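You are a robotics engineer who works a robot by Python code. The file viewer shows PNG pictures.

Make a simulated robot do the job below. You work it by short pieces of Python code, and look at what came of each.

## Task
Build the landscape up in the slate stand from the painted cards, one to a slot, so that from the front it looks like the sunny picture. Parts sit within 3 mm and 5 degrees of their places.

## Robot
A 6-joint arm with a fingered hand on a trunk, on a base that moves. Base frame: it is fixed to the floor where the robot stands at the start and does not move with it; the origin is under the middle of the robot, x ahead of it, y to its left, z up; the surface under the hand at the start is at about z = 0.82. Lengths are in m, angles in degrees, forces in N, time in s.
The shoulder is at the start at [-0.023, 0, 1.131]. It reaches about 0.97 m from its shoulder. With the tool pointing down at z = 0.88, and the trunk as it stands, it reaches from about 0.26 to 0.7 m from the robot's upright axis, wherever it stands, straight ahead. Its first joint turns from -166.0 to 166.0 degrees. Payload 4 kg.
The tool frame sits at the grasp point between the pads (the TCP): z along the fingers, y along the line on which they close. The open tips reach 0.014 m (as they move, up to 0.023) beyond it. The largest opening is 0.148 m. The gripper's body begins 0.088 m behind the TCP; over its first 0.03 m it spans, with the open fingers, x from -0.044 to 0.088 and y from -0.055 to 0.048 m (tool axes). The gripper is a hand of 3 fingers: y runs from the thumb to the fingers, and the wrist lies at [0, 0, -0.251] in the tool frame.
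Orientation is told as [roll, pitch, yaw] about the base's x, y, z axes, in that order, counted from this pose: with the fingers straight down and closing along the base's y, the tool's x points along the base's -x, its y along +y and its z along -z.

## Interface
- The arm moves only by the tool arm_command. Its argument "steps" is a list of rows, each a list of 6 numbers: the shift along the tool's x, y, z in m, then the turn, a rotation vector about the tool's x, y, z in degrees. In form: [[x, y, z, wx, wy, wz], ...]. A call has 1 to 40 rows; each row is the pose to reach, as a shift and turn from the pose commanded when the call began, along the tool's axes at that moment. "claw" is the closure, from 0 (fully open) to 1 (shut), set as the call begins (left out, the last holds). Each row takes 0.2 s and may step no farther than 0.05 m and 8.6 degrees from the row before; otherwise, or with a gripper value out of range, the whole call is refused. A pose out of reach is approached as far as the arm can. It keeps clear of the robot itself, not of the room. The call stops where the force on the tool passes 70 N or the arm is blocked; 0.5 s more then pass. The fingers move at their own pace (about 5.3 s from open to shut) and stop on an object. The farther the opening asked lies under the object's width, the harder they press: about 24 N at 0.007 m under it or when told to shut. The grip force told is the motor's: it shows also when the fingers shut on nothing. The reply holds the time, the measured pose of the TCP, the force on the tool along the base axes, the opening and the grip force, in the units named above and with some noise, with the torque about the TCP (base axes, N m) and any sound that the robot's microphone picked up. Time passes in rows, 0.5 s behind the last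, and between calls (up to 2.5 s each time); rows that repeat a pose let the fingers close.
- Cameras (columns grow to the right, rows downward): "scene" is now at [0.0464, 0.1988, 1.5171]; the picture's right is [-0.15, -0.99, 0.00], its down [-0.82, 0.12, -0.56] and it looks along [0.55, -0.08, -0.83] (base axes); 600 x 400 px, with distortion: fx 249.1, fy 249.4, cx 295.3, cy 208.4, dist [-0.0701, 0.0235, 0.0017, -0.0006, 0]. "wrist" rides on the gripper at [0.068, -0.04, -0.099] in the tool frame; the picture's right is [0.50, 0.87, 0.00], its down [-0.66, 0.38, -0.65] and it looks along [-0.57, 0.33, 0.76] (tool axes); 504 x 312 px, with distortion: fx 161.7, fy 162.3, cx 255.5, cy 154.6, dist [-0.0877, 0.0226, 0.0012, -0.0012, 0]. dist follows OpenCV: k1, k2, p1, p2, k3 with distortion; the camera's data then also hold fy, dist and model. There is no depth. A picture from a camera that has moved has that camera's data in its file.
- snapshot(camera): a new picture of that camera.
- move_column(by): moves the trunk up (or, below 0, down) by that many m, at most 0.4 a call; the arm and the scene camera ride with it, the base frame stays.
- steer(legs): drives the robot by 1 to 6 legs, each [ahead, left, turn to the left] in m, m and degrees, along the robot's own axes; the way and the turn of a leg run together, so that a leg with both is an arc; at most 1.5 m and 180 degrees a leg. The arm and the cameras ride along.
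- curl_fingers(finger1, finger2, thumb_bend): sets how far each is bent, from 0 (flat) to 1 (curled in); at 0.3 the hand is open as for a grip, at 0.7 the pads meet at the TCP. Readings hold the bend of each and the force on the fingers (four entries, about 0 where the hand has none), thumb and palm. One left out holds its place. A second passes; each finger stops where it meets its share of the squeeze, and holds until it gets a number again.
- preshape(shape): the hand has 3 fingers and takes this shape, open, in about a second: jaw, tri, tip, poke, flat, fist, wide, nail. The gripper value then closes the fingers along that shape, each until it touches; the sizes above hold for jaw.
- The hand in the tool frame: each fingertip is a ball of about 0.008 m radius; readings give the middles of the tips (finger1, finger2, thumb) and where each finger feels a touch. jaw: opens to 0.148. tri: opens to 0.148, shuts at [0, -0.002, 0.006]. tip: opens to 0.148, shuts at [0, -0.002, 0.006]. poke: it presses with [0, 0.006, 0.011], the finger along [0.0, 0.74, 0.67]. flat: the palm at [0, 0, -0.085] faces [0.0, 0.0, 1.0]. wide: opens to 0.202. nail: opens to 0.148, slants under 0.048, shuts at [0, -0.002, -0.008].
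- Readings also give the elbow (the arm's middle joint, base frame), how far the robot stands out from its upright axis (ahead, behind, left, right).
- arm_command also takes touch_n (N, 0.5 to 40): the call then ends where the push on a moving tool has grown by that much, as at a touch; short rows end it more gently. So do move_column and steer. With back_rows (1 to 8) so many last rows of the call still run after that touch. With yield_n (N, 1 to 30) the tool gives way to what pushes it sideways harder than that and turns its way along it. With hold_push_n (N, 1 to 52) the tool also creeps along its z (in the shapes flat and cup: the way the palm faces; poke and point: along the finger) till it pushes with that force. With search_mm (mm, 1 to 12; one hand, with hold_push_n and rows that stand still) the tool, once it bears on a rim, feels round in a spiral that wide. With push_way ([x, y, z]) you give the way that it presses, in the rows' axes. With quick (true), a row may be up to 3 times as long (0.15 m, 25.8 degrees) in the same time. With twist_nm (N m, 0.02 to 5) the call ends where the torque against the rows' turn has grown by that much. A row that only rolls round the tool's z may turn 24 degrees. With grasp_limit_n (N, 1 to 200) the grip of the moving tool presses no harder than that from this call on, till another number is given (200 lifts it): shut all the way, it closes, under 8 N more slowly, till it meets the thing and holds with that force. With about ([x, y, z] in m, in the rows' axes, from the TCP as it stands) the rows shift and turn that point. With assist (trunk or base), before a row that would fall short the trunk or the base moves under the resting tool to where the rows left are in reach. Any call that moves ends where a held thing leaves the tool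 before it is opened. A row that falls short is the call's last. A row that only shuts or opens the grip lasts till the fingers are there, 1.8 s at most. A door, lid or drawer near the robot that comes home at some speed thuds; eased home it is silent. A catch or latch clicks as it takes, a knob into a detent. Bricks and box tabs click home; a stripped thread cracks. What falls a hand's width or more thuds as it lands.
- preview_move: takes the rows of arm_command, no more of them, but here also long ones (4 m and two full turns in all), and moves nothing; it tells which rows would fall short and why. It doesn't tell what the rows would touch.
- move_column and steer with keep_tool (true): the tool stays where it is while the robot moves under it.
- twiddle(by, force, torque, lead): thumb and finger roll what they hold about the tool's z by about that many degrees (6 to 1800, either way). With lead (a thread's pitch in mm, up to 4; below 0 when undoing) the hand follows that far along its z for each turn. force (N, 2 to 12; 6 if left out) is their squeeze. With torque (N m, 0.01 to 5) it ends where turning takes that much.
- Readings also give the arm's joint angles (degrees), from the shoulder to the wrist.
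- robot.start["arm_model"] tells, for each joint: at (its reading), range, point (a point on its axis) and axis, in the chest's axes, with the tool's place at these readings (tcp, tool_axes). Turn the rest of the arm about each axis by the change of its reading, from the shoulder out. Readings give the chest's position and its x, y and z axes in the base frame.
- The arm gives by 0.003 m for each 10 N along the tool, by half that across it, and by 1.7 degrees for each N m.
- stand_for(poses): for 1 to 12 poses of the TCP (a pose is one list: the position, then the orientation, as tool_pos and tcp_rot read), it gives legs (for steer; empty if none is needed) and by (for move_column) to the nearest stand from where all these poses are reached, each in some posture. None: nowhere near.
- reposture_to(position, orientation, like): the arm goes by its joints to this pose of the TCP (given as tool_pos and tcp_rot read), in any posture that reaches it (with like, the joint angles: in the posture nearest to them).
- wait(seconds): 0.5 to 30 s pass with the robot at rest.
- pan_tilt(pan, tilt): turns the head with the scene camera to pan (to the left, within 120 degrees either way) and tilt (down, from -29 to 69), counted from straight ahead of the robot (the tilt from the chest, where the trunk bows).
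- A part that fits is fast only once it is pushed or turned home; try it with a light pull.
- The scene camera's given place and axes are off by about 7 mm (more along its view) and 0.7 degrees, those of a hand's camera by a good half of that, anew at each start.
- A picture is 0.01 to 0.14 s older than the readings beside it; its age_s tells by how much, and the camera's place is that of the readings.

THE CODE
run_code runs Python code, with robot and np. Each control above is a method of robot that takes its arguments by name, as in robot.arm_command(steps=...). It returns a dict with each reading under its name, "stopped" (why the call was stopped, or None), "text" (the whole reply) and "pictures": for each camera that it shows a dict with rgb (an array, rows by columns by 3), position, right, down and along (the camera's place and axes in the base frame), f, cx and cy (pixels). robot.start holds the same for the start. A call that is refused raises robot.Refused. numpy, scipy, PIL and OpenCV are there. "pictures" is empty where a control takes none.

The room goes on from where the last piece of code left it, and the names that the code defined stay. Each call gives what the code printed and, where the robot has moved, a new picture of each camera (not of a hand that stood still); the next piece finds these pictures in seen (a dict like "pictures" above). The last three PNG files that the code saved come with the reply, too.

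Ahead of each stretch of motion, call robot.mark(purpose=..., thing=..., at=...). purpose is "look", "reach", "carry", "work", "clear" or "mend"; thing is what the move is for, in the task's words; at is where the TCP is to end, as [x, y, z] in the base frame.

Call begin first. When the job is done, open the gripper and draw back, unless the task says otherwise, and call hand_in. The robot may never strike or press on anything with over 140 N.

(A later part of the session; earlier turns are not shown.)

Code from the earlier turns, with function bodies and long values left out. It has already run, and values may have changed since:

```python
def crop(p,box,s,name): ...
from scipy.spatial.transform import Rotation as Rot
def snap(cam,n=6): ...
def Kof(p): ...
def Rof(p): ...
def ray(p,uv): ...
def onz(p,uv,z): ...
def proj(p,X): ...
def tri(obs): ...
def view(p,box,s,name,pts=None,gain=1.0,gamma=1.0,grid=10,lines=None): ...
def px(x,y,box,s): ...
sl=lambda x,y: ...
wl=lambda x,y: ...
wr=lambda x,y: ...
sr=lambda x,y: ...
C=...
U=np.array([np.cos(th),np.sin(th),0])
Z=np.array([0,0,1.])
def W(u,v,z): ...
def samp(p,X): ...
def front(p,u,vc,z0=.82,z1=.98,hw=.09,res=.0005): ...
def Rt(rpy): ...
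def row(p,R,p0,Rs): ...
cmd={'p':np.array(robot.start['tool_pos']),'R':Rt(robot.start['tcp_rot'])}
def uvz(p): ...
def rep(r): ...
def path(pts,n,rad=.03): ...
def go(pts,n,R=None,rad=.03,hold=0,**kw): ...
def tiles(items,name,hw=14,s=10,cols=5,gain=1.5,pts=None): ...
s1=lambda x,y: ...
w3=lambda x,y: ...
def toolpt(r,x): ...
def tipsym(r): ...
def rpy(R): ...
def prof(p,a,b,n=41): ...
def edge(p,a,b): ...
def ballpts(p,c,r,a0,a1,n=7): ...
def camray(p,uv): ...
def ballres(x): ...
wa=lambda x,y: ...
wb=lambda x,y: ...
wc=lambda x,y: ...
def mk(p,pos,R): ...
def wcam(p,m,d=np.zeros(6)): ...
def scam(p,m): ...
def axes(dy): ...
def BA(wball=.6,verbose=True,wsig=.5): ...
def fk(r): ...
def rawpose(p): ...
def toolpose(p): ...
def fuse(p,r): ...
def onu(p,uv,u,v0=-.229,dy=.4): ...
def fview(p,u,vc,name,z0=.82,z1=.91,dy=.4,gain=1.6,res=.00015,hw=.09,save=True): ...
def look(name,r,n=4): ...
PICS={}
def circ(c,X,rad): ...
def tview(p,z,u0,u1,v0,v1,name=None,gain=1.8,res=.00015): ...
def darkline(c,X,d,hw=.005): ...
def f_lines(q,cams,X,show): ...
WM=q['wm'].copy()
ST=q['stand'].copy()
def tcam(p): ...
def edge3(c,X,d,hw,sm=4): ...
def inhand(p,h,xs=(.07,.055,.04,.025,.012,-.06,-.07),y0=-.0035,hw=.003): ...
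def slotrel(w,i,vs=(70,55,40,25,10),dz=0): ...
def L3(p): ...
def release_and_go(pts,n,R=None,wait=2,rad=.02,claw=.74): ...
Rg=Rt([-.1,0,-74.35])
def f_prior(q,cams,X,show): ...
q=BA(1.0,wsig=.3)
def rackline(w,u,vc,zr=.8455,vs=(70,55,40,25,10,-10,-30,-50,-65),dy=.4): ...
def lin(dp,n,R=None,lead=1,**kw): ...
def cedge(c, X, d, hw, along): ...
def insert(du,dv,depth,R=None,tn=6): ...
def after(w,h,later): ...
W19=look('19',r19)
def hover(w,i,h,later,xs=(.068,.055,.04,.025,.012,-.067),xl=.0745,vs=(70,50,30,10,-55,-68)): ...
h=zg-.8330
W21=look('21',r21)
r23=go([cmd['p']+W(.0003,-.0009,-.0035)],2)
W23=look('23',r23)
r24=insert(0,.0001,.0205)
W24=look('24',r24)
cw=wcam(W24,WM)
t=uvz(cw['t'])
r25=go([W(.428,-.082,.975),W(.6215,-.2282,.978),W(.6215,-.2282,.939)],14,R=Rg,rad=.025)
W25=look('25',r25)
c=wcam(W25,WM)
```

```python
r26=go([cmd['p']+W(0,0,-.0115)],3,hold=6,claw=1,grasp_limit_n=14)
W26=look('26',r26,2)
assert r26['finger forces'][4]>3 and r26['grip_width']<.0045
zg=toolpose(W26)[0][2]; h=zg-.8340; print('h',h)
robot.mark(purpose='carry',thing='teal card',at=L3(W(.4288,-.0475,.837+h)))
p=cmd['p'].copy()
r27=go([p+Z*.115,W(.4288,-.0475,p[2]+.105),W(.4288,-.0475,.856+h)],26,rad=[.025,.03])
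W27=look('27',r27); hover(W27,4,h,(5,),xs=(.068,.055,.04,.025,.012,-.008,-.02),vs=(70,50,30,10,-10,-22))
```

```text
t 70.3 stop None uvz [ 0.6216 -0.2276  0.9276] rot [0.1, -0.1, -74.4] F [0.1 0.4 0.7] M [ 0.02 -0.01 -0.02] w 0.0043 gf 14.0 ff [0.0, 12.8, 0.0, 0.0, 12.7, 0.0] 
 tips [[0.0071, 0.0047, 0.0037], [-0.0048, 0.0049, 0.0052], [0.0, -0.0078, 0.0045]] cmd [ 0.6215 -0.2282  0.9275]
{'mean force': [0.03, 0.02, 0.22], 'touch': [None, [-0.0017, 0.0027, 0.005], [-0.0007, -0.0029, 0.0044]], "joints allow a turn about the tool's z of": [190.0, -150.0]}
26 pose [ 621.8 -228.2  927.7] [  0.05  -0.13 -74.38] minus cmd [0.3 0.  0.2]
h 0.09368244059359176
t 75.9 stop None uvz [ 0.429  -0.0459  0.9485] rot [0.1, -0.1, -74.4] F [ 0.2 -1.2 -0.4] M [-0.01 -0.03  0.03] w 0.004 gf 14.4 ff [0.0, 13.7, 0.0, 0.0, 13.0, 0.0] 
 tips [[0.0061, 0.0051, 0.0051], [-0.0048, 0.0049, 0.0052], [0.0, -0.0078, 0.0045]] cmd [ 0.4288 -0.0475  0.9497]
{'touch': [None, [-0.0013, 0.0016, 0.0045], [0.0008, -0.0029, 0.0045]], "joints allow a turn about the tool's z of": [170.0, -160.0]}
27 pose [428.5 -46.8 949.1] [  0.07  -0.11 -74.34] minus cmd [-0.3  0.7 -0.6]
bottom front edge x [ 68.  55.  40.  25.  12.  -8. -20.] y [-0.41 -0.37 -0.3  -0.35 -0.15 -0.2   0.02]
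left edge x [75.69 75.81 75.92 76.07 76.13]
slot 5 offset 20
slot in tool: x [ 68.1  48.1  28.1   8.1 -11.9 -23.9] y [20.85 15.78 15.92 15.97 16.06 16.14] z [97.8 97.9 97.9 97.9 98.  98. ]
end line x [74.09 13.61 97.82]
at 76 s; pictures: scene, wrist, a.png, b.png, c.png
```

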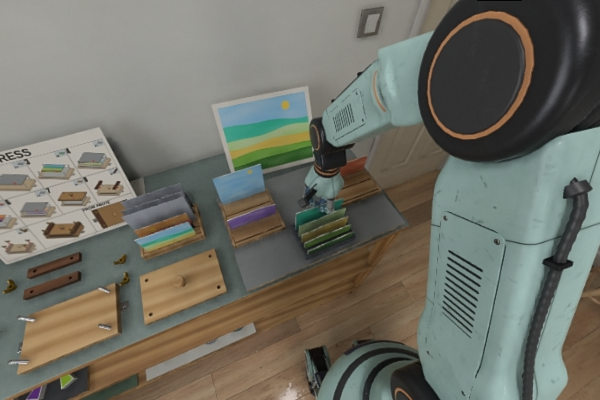

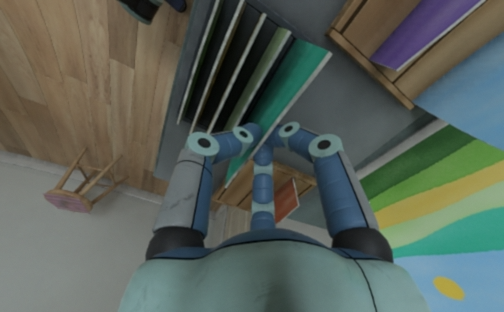

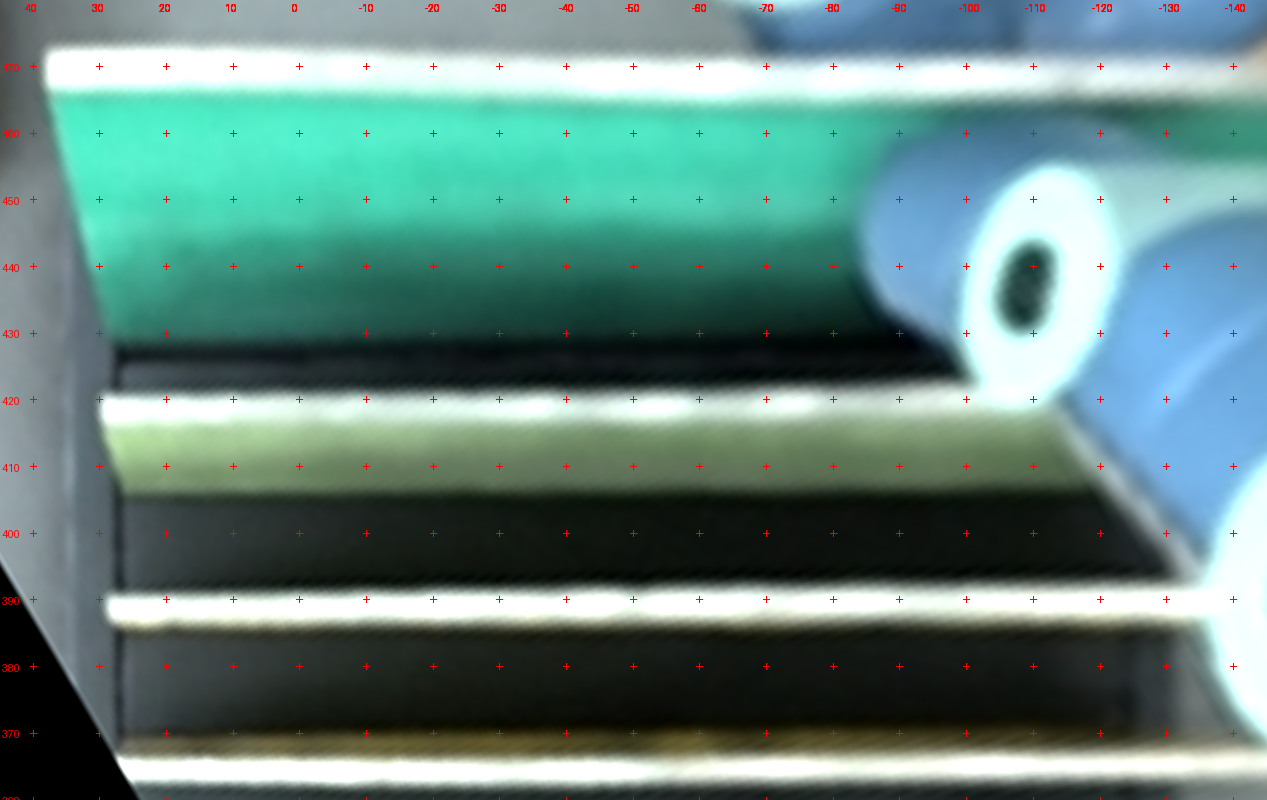

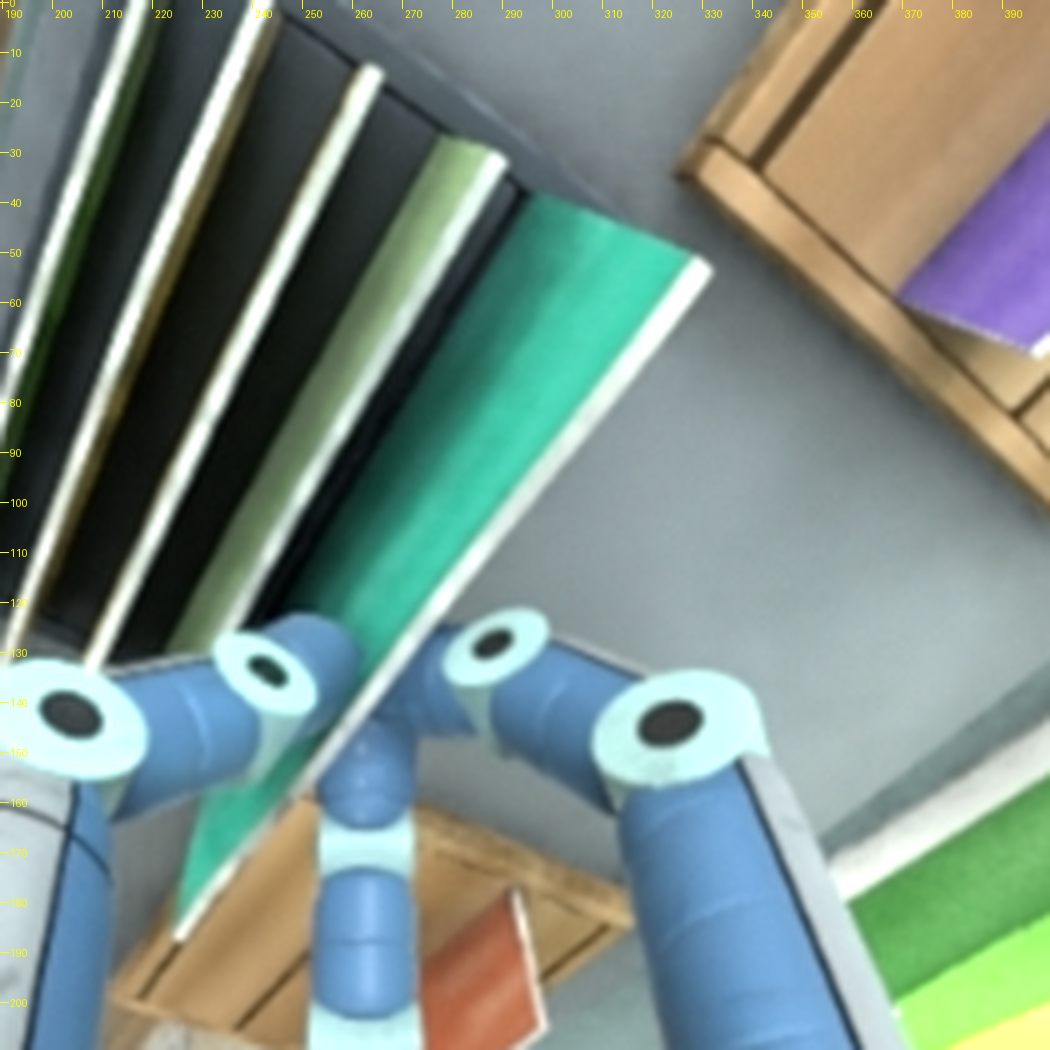

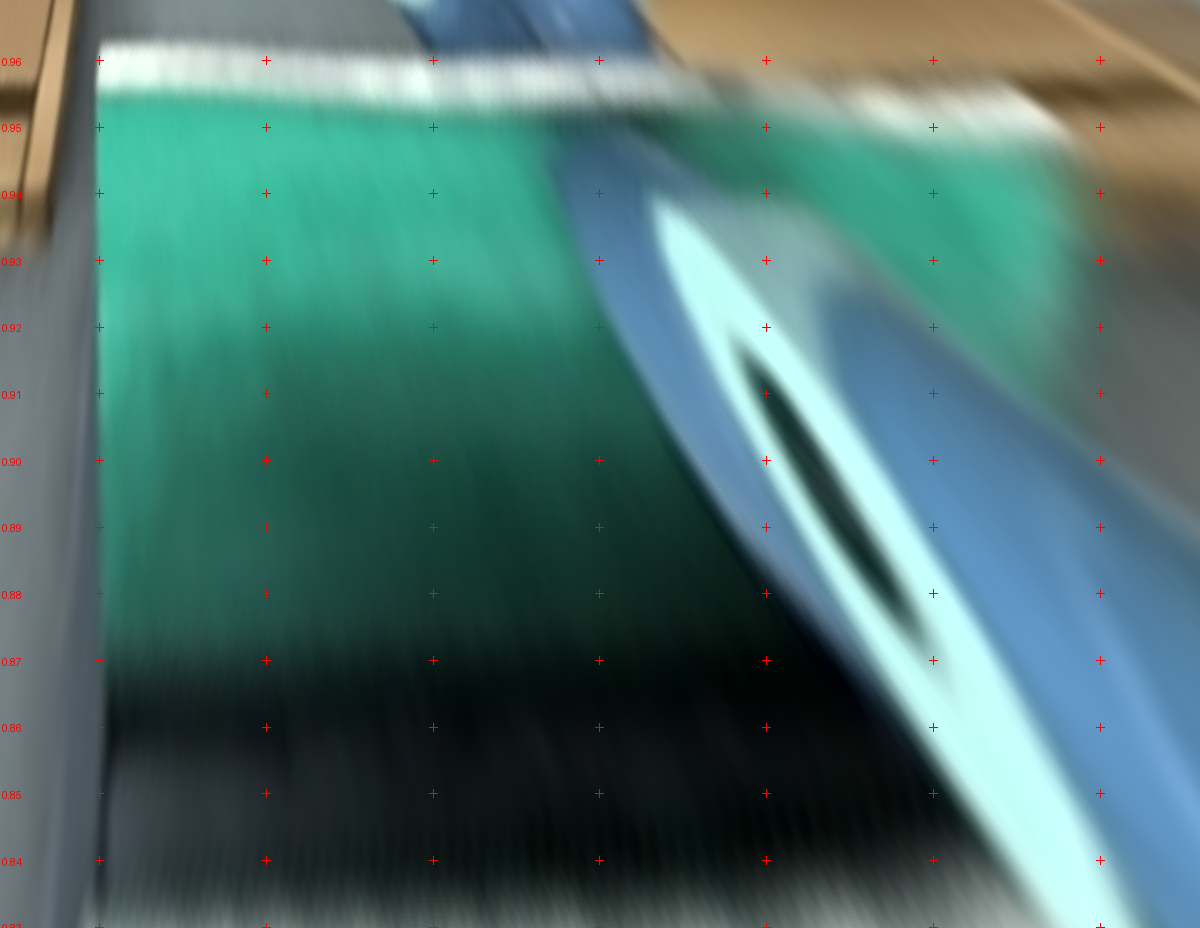

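```python
def standrel(w,i):
    c=wcam(w,WM); a,b=axes(ST[3]); X0=lambda j:(W(*ST[:3])+a*(20*j-.8))*1e-3; T=lambda X:c['R'].T@(X-c['t'])*1e3
    for j in (i-1,):
        E=np.array([T(cedge(c,X0(j)-a*.0019+b*v*1e-3,a,.004,b*.004)) for v in (65,50,35,20,5,-10)]); print('base of card',j,'-> slot centre y',(E[:,1]+1.9+20*(i-j)).round(2))
    s_=np.linspace(-.004,.004,81); out=[]
    for j in range(0,i+1):
        X=X0(j)+b*.0765-a*.006; g=samp(c,X+s_[None,:,None]*b+np.linspace(-1,1,7)[:,None,None]*a*.002).mean((0,2))
        bg=np.interp(s_,[-.0035,.0035],[g[:10].mean(),g[-10:].mean()]); ww=bg-g; ww=np.clip(ww-.5*ww.max(),0,None); out.append(T(X+b*(ww*s_).sum()/ww.sum())[0])
    print('end line x',np.round(out,2))
    s_=np.arange(-.006,.0041,.0005)
    for v in (62,45):
        X=X0(i)+b*v*1e-3; g=samp(c,X+s_[None,:,None]*a+np.linspace(-1,1,15)[:,None,None]*b*.008).mean(0)
        print(' y',np.round(T(X)[1]+s_*1e3,1)); print(' R',g[:,0].round(0)); print(' B',g[:,2].round(0))
standrel(W23,3);standrel(W27,4)
r28=go([cmd['p']+W(-.002,-.002,-.002)],2)
W28=look('28',r28); hover(W28,4,h,(),xs=(.068,.055,.04,.025,.012,-.008,-.02)); standrel(W28,4)
```

```text
base of card 2 -> slot centre y [-0.65 -0.72 -0.62 -0.6  -0.46 -0.44]
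code43:9: RuntimeWarning: invalid value encountered in divide
  bg=np.interp(s_,[-.0035,.0035],[g[:10].mean(),g[-10:].mean()]); ww=bg-g; ww=np.clip(ww-.5*ww.max(),0,None); out.append(T(X+b*(ww*s_).sum()/ww.sum())[0])
end line x [  nan   nan 95.52 95.03]
 y [-6.8 -6.3 -5.8 -5.3 -4.8 -4.3 -3.8 -3.3 -2.8 -2.3 -1.8 -1.3 -0.8 -0.3  0.2  0.7  1.2  1.7  2.2  2.7  3.2]
 R [24. 24. 24. 24. 24. 23. 22. 20. 17. 18. 25. 35. 44. 49. 51. 51. 51. 51. 51. 51. 52.]
 B [28. 29. 29. 28. 28. 28. 26. 23. 19. 19. 25. 34. 42. 47. 48. 48. 47. 47. 47. 47. 47.]
 y [-6.7 -6.2 -5.7 -5.2 -4.7 -4.2 -3.7 -3.2 -2.7 -2.2 -1.7 -1.2 -0.7 -0.2  0.3  0.8  1.3  1.8  2.3  2.8  3.3]
 R [15. 16. 16. 15. 15. 15. 15. 14. 14. 17. 23. 31. 37. 40. 41. 41. 41. 42. 42. 42. 43.]
 B [18. 18. 18. 18. 18. 18. 17. 16. 16. 18. 24. 30. 36. 38. 39. 38. 38. 38. 39. 39. 39.]
base of card 3 -> slot centre y [-0.3  -0.41 -0.55 -0.64 -0.64 -0.72]
end line x [  nan 73.98 74.41 74.4  77.75]
 y [-7.  -6.5 -6.  -5.5 -5.  -4.5 -4.  -3.5 -3.  -2.5 -2.  -1.5 -1.  -0.5 -0.   0.5  1.   1.5  2.   2.5  3. ]
 R [43. 28. 23. 23. 25. 26. 25. 23. 19. 14. 11. 10. 11. 13. 15. 18. 20. 22. 22. 22. 22.]
 B [49. 35. 30. 31. 32. 33. 32. 30. 25. 20. 17. 16. 18. 22. 26. 32. 37. 42. 44. 45. 46.]
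 y [-6.9 -6.4 -5.9 -5.4 -4.9 -4.4 -3.9 -3.4 -2.9 -2.4 -1.9 -1.4 -0.9 -0.4  0.1  0.6  1.1  1.6  2.1  2.6  3.1]
 R [35. 21. 15. 14. 15. 16. 16. 15. 13. 11.  8.  7.  7.  9. 11. 13. 15. 17. 18. 18. 19.]
 B [41. 27. 20. 19. 20. 21. 21. 20. 18. 16. 14. 13. 14. 16. 21. 25. 30. 34. 36. 38. 39.]
t 76.7 stop None uvz [ 0.4261 -0.0496  0.9471] rot [0.1, -0.1, -74.3] F [0.3 0.  0.2] M [-0.    0.02  0.01] w 0.004 gf 14.4 ff [0.0, 13.6, 0.0, 0.0, 12.9, 0.1] 
 tips [[0.0061, 0.0051, 0.0051], [-0.0048, 0.0049, 0.0052], [0.0, -0.0078, 0.0045]] cmd [ 0.4268 -0.0495  0.9477]
{'touch': [None, [-0.0019, 0.0014, 0.0051], [-0.0002, -0.0033, 0.0046]], "joints allow a turn about the tool's z of": [170.0, -160.0]}
28 pose [425.8 -50.2 947.1] [  0.1   -0.1  -74.36] minus cmd [-1.  -0.7 -0.6]
bottom front edge x [ 68.  55.  40.  25.  12.  -8. -20.] y [-0.38 -0.34 -0.32 -1.42 -0.93 -6.01 -6.28]
left edge x [75.95 75.91 75.96 76.06 76.12]
base of card 3 -> slot centre y [1.94 1.96 1.98 1.69 1.9  1.74]
end line x [  nan 75.65 77.46 77.43 81.77]
 y [-4.4 -3.9 -3.4 -2.9 -2.4 -1.9 -1.4 -0.9 -0.4  0.1  0.6  1.1  1.6  2.1  2.6  3.1  3.6  4.1  4.6  5.1  5.6]
 R [87. 65. 43. 28. 21. 20. 18. 17. 17. 20. 23. 26. 26. 26. 25. 25. 25. 25. 24. 24. 24.]
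 B [93. 71. 49. 34. 29. 28. 28. 28. 30. 35. 42. 46. 49. 50. 50. 51. 51. 51. 50. 50. 50.]
 y [-4.3 -3.8 -3.3 -2.8 -2.3 -1.8 -1.3 -0.8 -0.3  0.2  0.7  1.2  1.7  2.2  2.7  3.2  3.7  4.2  4.7  5.2  5.7]
 R [81. 60. 40. 24. 15. 13. 13. 14. 14. 16. 17. 18. 19. 19. 19. 20. 20. 20. 20. 19. 18.]
 B [87. 66. 45. 29. 21. 19. 20. 22. 25. 28. 31. 34. 36. 38. 39. 39. 40. 40. 40. 40. 40.]
at 77 s; pictures: scene, wrist, a.png, b.png, c.png
```

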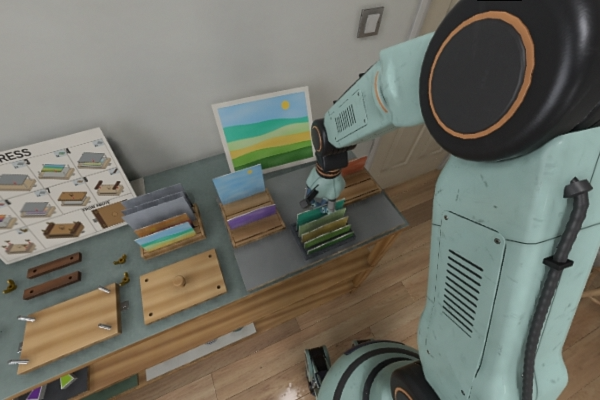

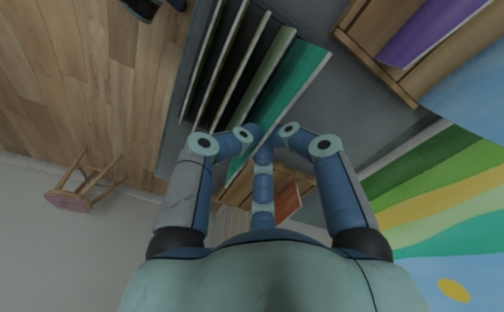

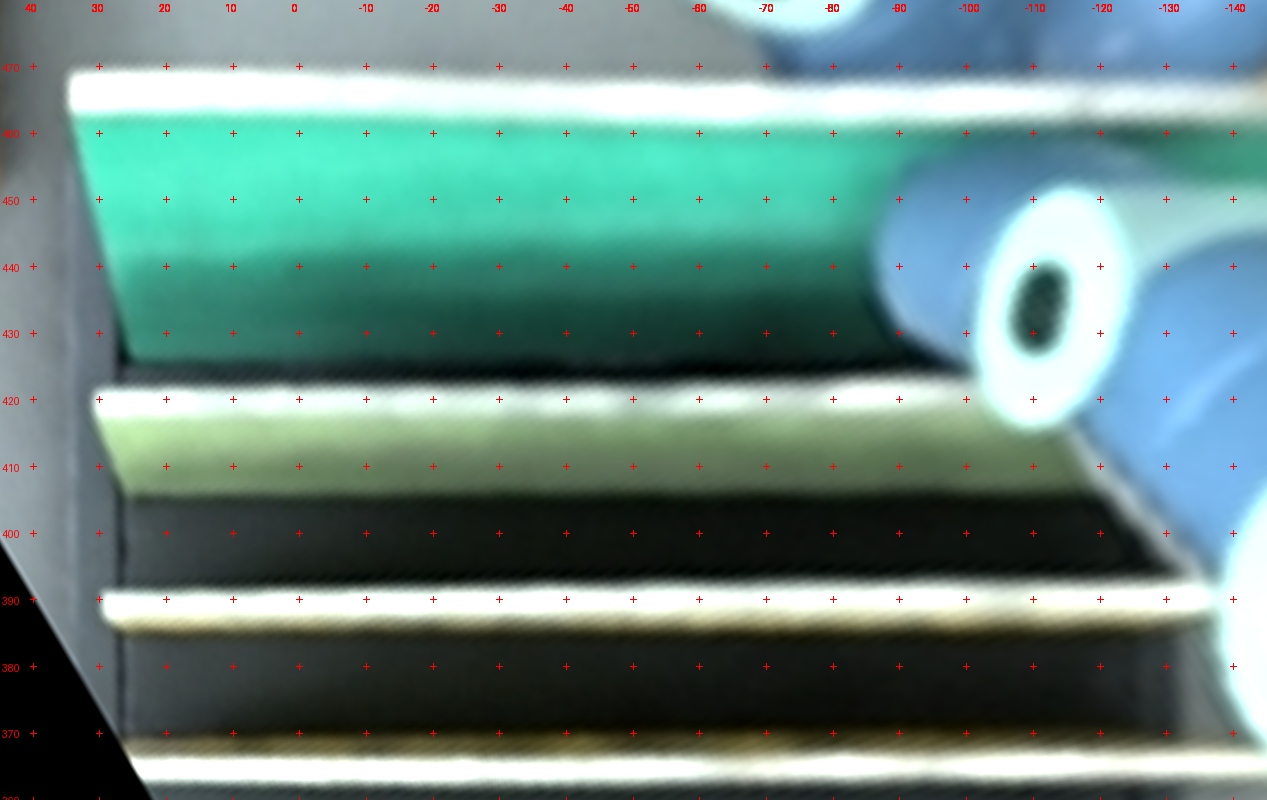

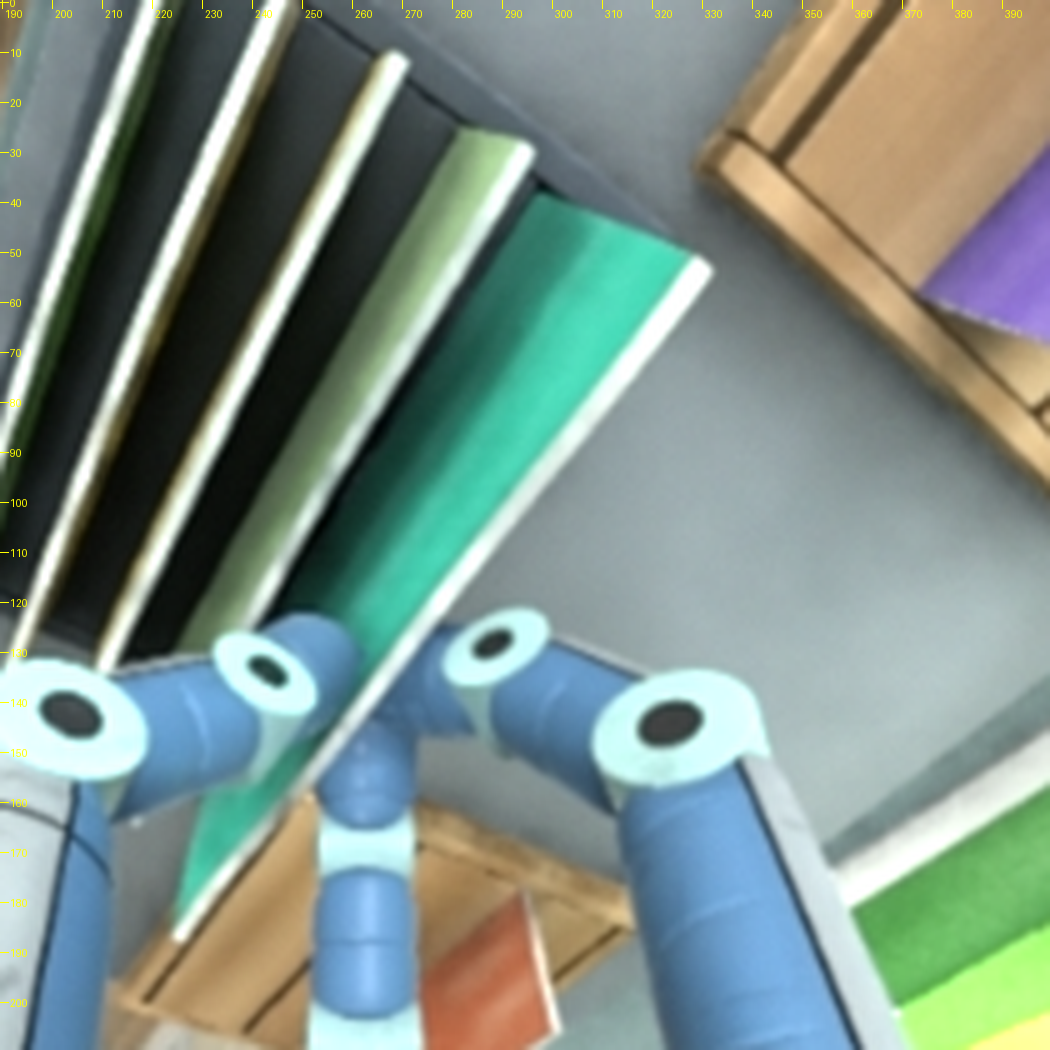

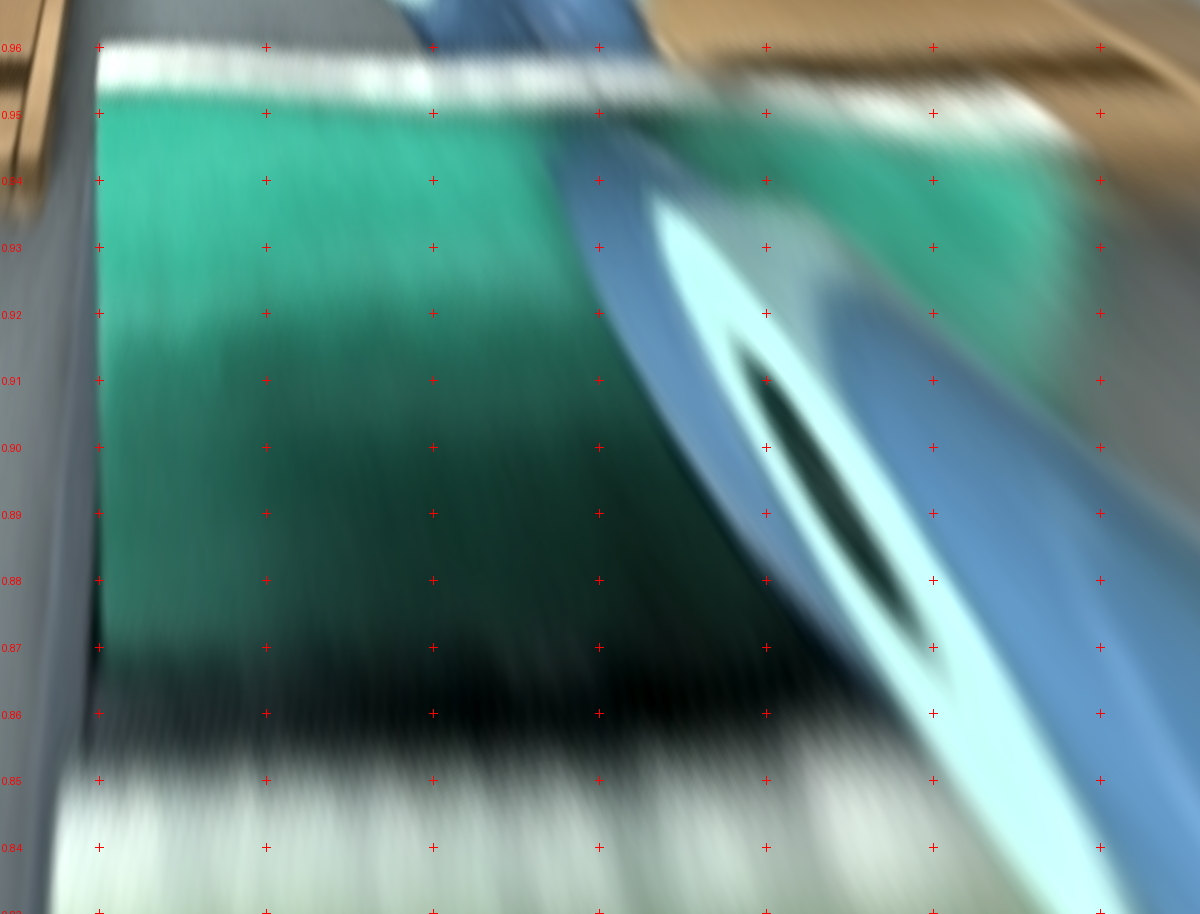

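```python
def insert(du,dv,depth,R=None,tn=6):
    p0,R0_=cmd['p'].copy(),cmd['R']; R=R0_ if R is None else R; rv=list(Rot.from_matrix(R0_.T@R).as_rotvec(degrees=True))
    zs=np.r_[.0006,.002,np.linspace(.004,depth,8)]
    r=robot.arm_command(steps=[[float(x) for x in list(R0_.T@W(du,dv,-z))+rv] for z in zs],touch_n=tn)
    cmd['p']=p0+W(du,dv,-depth); cmd['R']=R
    if r['stopped']: cmd['p'][2]=(fk(r)[0][2]*2+r['tool_pos'][2])/3
    rep(r); return r
r29=insert(.0003,.0007,.020)
W29=look('29',r29); after(W29,h,())
```

```text
t 79.4 stop stopped in row 10: the force on the tool changed by as much as was asked; the commanded pose now lies on the row's line, as far along as the tool got uvz [ 0.4279 -0.0478  0.9303] rot [0.1, -0.1, -74.4] F [0.4 0.2 1.3] M [-0.03  0.02 -0.03] w 0.004 gf 13.9 ff [0.1, 14.6, 0.0, 0.0, 13.7, 0.0] 
 tips [[0.0061, 0.0051, 0.0051], [-0.0048, 0.0049, 0.0052], [0.0, -0.0078, 0.0045]] cmd [ 0.4271 -0.0488  0.9306]
{'touch': [None, [-0.0016, 0.0023, 0.0047], [0.0004, -0.0039, 0.0058]], "joints allow a turn about the tool's z of": [170.0, -160.0], 'stopped in row 10': "the force on the tool changed by as much as was asked; the commanded pose now lies on the row's line, as far along as the tool got"}
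29 pose [426.9 -48.7 930.4] [  0.05  -0.07 -74.36] minus cmd [-0.2  0.1 -0.2]
card bottom z 0.8367247323119851
at 79 s; pictures: scene, wrist, b.png, c.png
```

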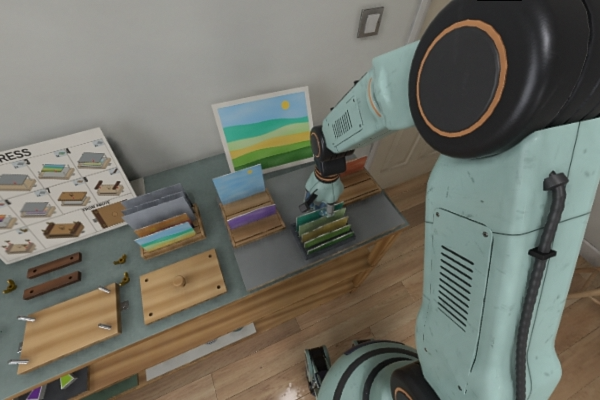

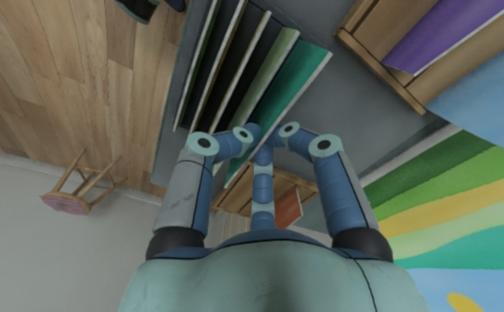

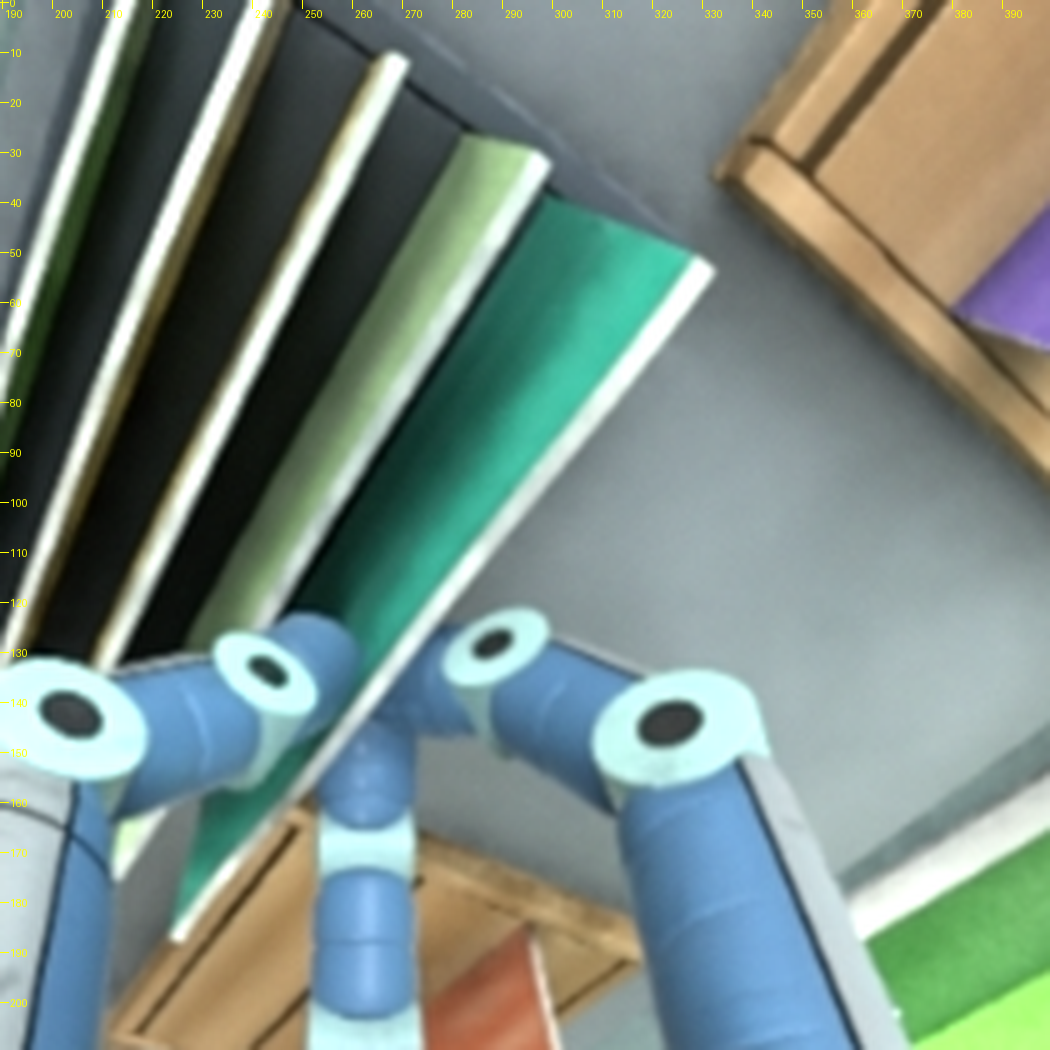

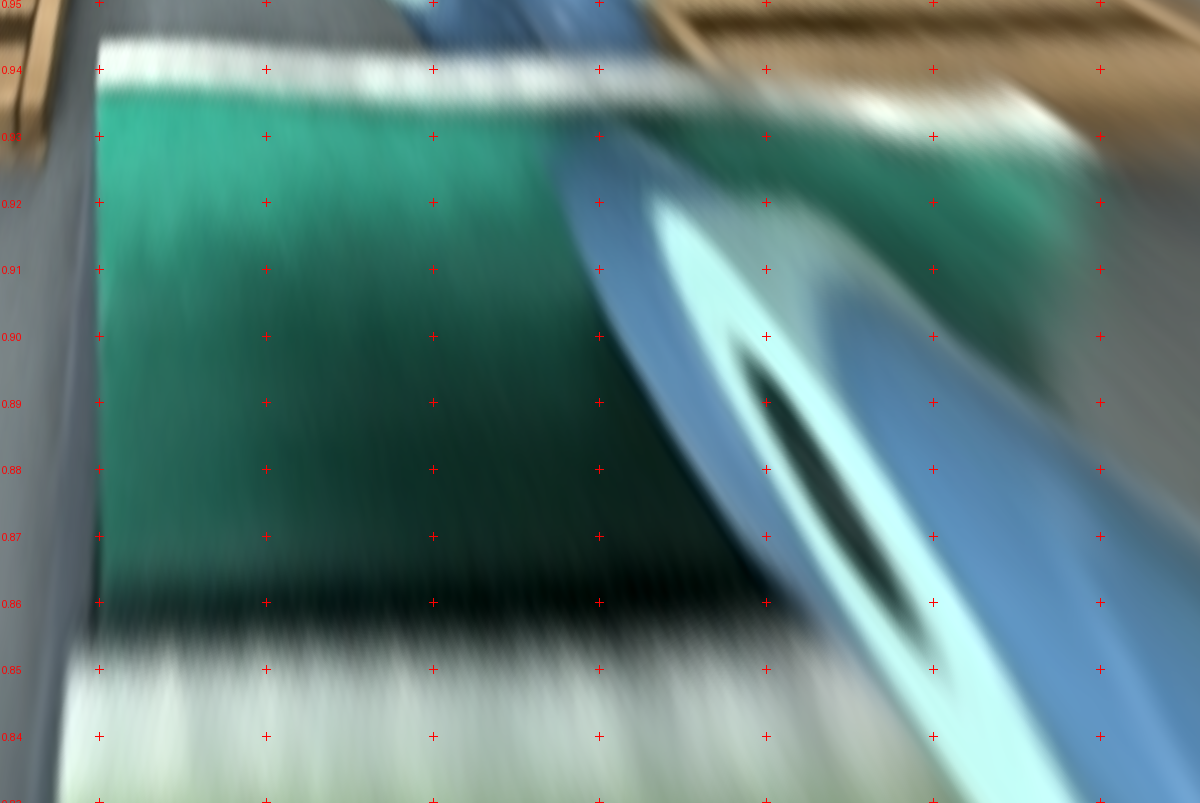

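```python
def release(du,up=.03):
    p0,R0_=cmd['p'].copy(),cmd['R']
    r=robot.arm_command(steps=[[float(x) for x in R0_.T@W(du,0,z*up)]+[0.,0.,0.] for z in (0,.15,.5,.85,1)],claw=.74)
    cmd['p']=p0+W(du,0,up); rep(r); return r
robot.mark(purpose='clear',thing='teal card',at=L3(cmd['p']+W(.0015,0,.03)))
r=release(.0015)
robot.mark(purpose='reach',thing='sky card',at=L3(W(.618,.1334,.961)))
r30=go([W(.45,-.028,1.005),W(.6245,.1334,1.013),W(.6245,.1334,.973)],14,R=Rg,rad=.025)
W30=look('30',r30)
view(W30,(0,0,504,312),3,'a.png',gain=1.4,grid=50)
c=wcam(W30,WM)
tiles([(n,W30,proj(c,W(*q[n])*1e-3)[0]) for n in ['skyL','skyR','purR']],'b.png',cols=3)
rackline(W30,.6148,.1334,zr=.844)
print([round(darkline(c,W(.5665-v*.007e-3,.133+v*1e-3,.844),U)[1]*1e3,2) for v in (65,45,25,5,-15)])
_=fview(c,.622,.1334,'c.png',z0=.83,z1=.98,gain=1.3)
```

```text
t 80.9 stop None uvz [ 0.4279 -0.047   0.96  ] rot [0.1, -0.1, -74.4] F [ 0.5 -1.   0. ] M [0.01 0.02 0.02] w 0.0377 gf 0.0 ff [0.1, 0.0, 0.0, 0.1, 0.0, 0.1] 
 tips [[0.0231, 0.0125, 0.0054], [-0.0232, 0.0142, 0.0066], [0.0008, -0.0267, 0.0064]] cmd [ 0.4286 -0.0488  0.9606]
{"joints allow a turn about the tool's z of": [170.0, -160.0]}
t 83.9 stop None uvz [0.6237 0.1334 0.9733] rot [0.0, -0.1, -74.4] F [0.8 0.3 0.5] M [-0.04  0.   -0.02] w 0.0377 gf 0.0 ff [0.0, 0.1, 0.0, 0.0, 0.1, 0.0] 
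 tips [[0.0231, 0.0125, 0.0054], [-0.0232, 0.0142, 0.0066], [0.0008, -0.0267, 0.0064]] cmd [0.6245 0.1334 0.973 ]
{"joints allow a turn about the tool's z of": [160.0, -180.0]}
30 pose [624.  133.1 973.6] [  0.04  -0.04 -74.39] minus cmd [-0.5 -0.3  0.6]
slot front edge u [616.19 616.32 616.11 616.09 616.16 616.14 615.89 616.15 616.27]
[np.float64(0.39), np.float64(0.39), np.float64(0.3), np.float64(0.36), np.float64(0.48)]
at 84 s; pictures: scene, wrist, a.png, b.png, c.png
```

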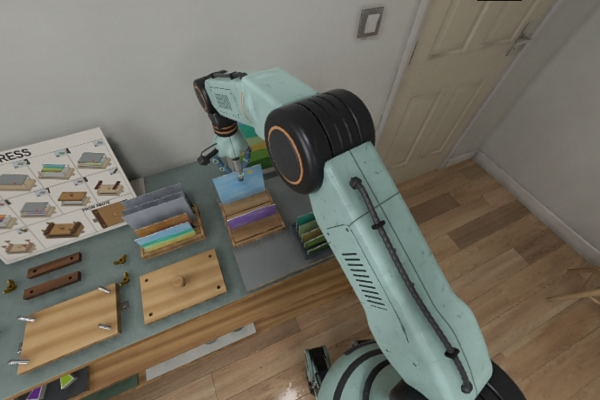

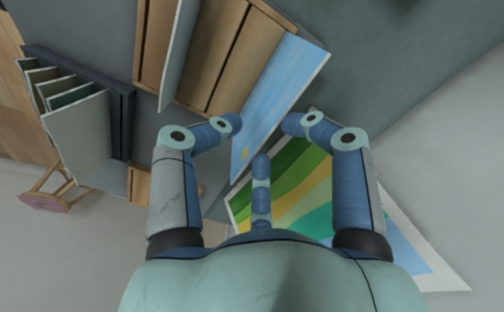

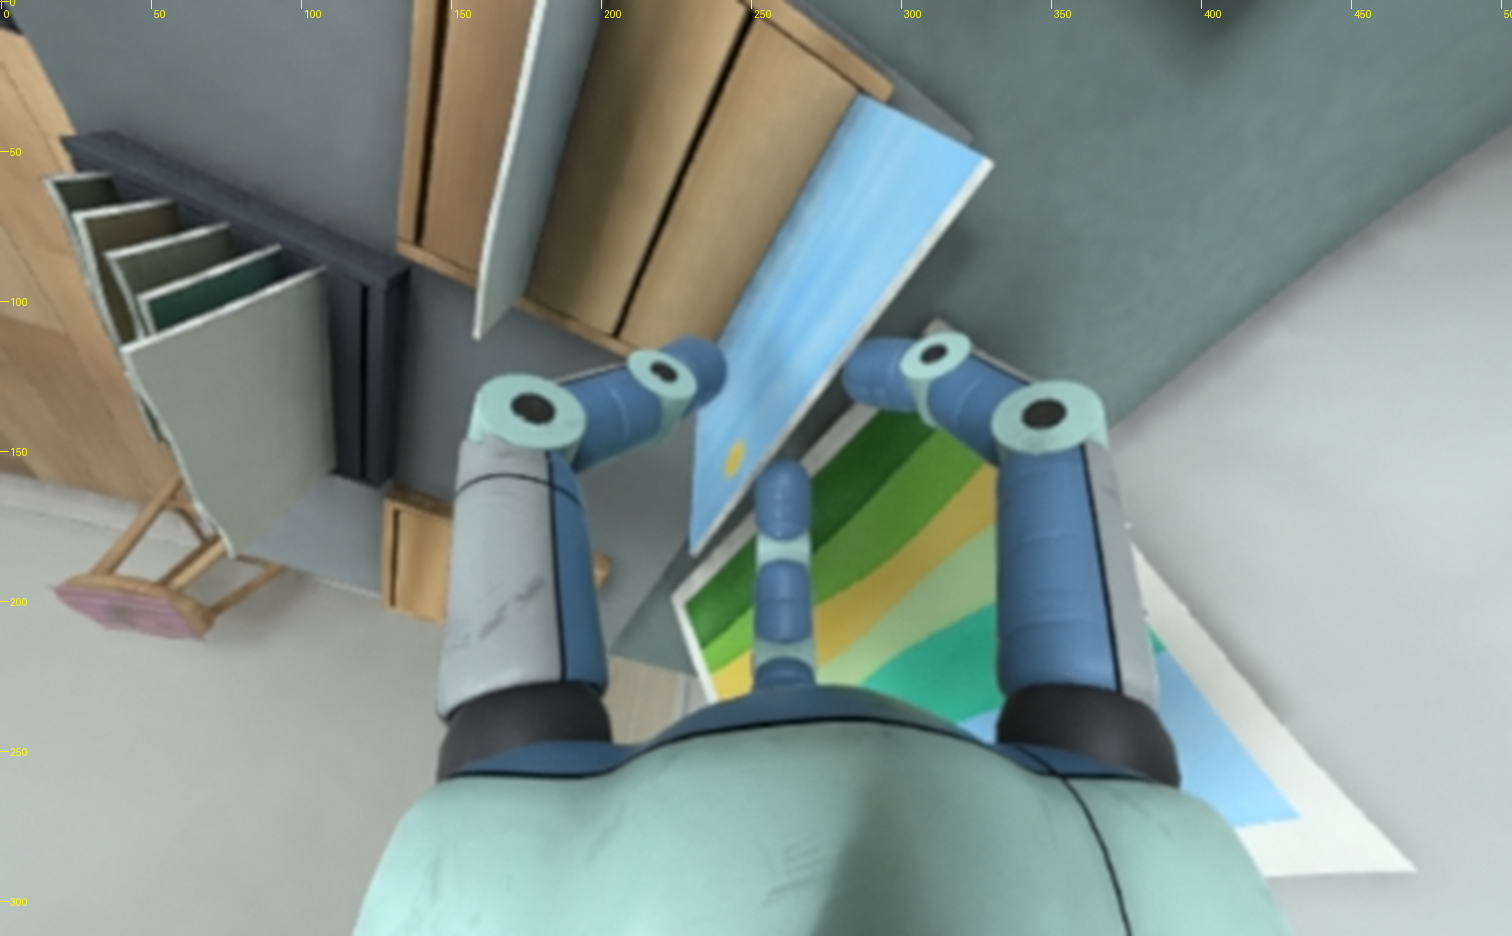

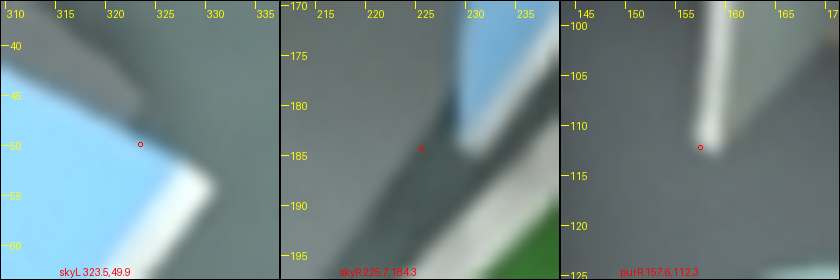

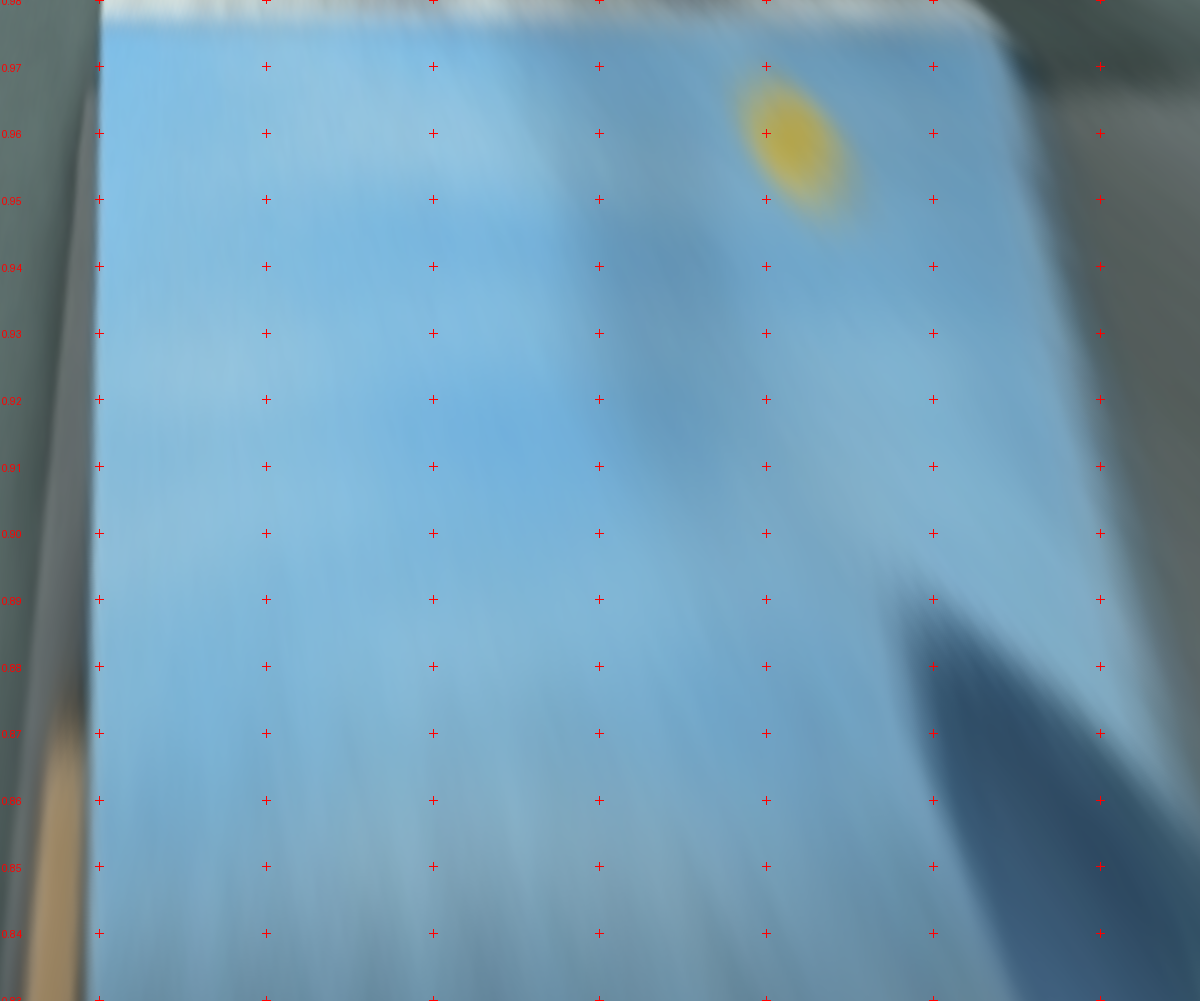

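```python
it=[]
for nm,w in (('19',W19),('21',W21),('30',W30)):
    c=wcam(w,WM); it+=[(nm+n,w,proj(c,W(*q[n])*1e-3)[0]) for n in ['skyL']]
it+=[('S'+k,PICS['S'+k],C['skyL'][0]) for k in ('18','19','20','21','22','29','30')]
tiles(it,'a.png',cols=5,hw=10,s=14,gain=1.2)
c=wcam(W30,WM)
print(uvz(onz(c,[(329.3,52.7)],.966)[0]),uvz(onz(c,[(230.2,185)],.966)[0]))
HL=[584,497,413,323,180,0];HR=[532,470,378,287,233,0]
def corner(i,side):
    a,b=axes(ST[3]); return (W(ST[0]-.8,ST[1]+.5,ST[2])+a*20*i+b*75*side+Z*(650-(HL if side>0 else HR)[i])*.1846)*1e-3
view(W30,(5,35,145,195),7,'b.png',gain=1.6,pts=proj(c,[corner(i,1) for i in range(5)]+[corner(4,-1)]+[corner(i,1)*[1,1,0]+Z*ST[2]*1e-3 for i in range(6)]))
```

```text
[0.6272 0.2094 0.966 ] [0.6282 0.0597 0.966 ]
at 84 s; pictures: a.png, b.png
```

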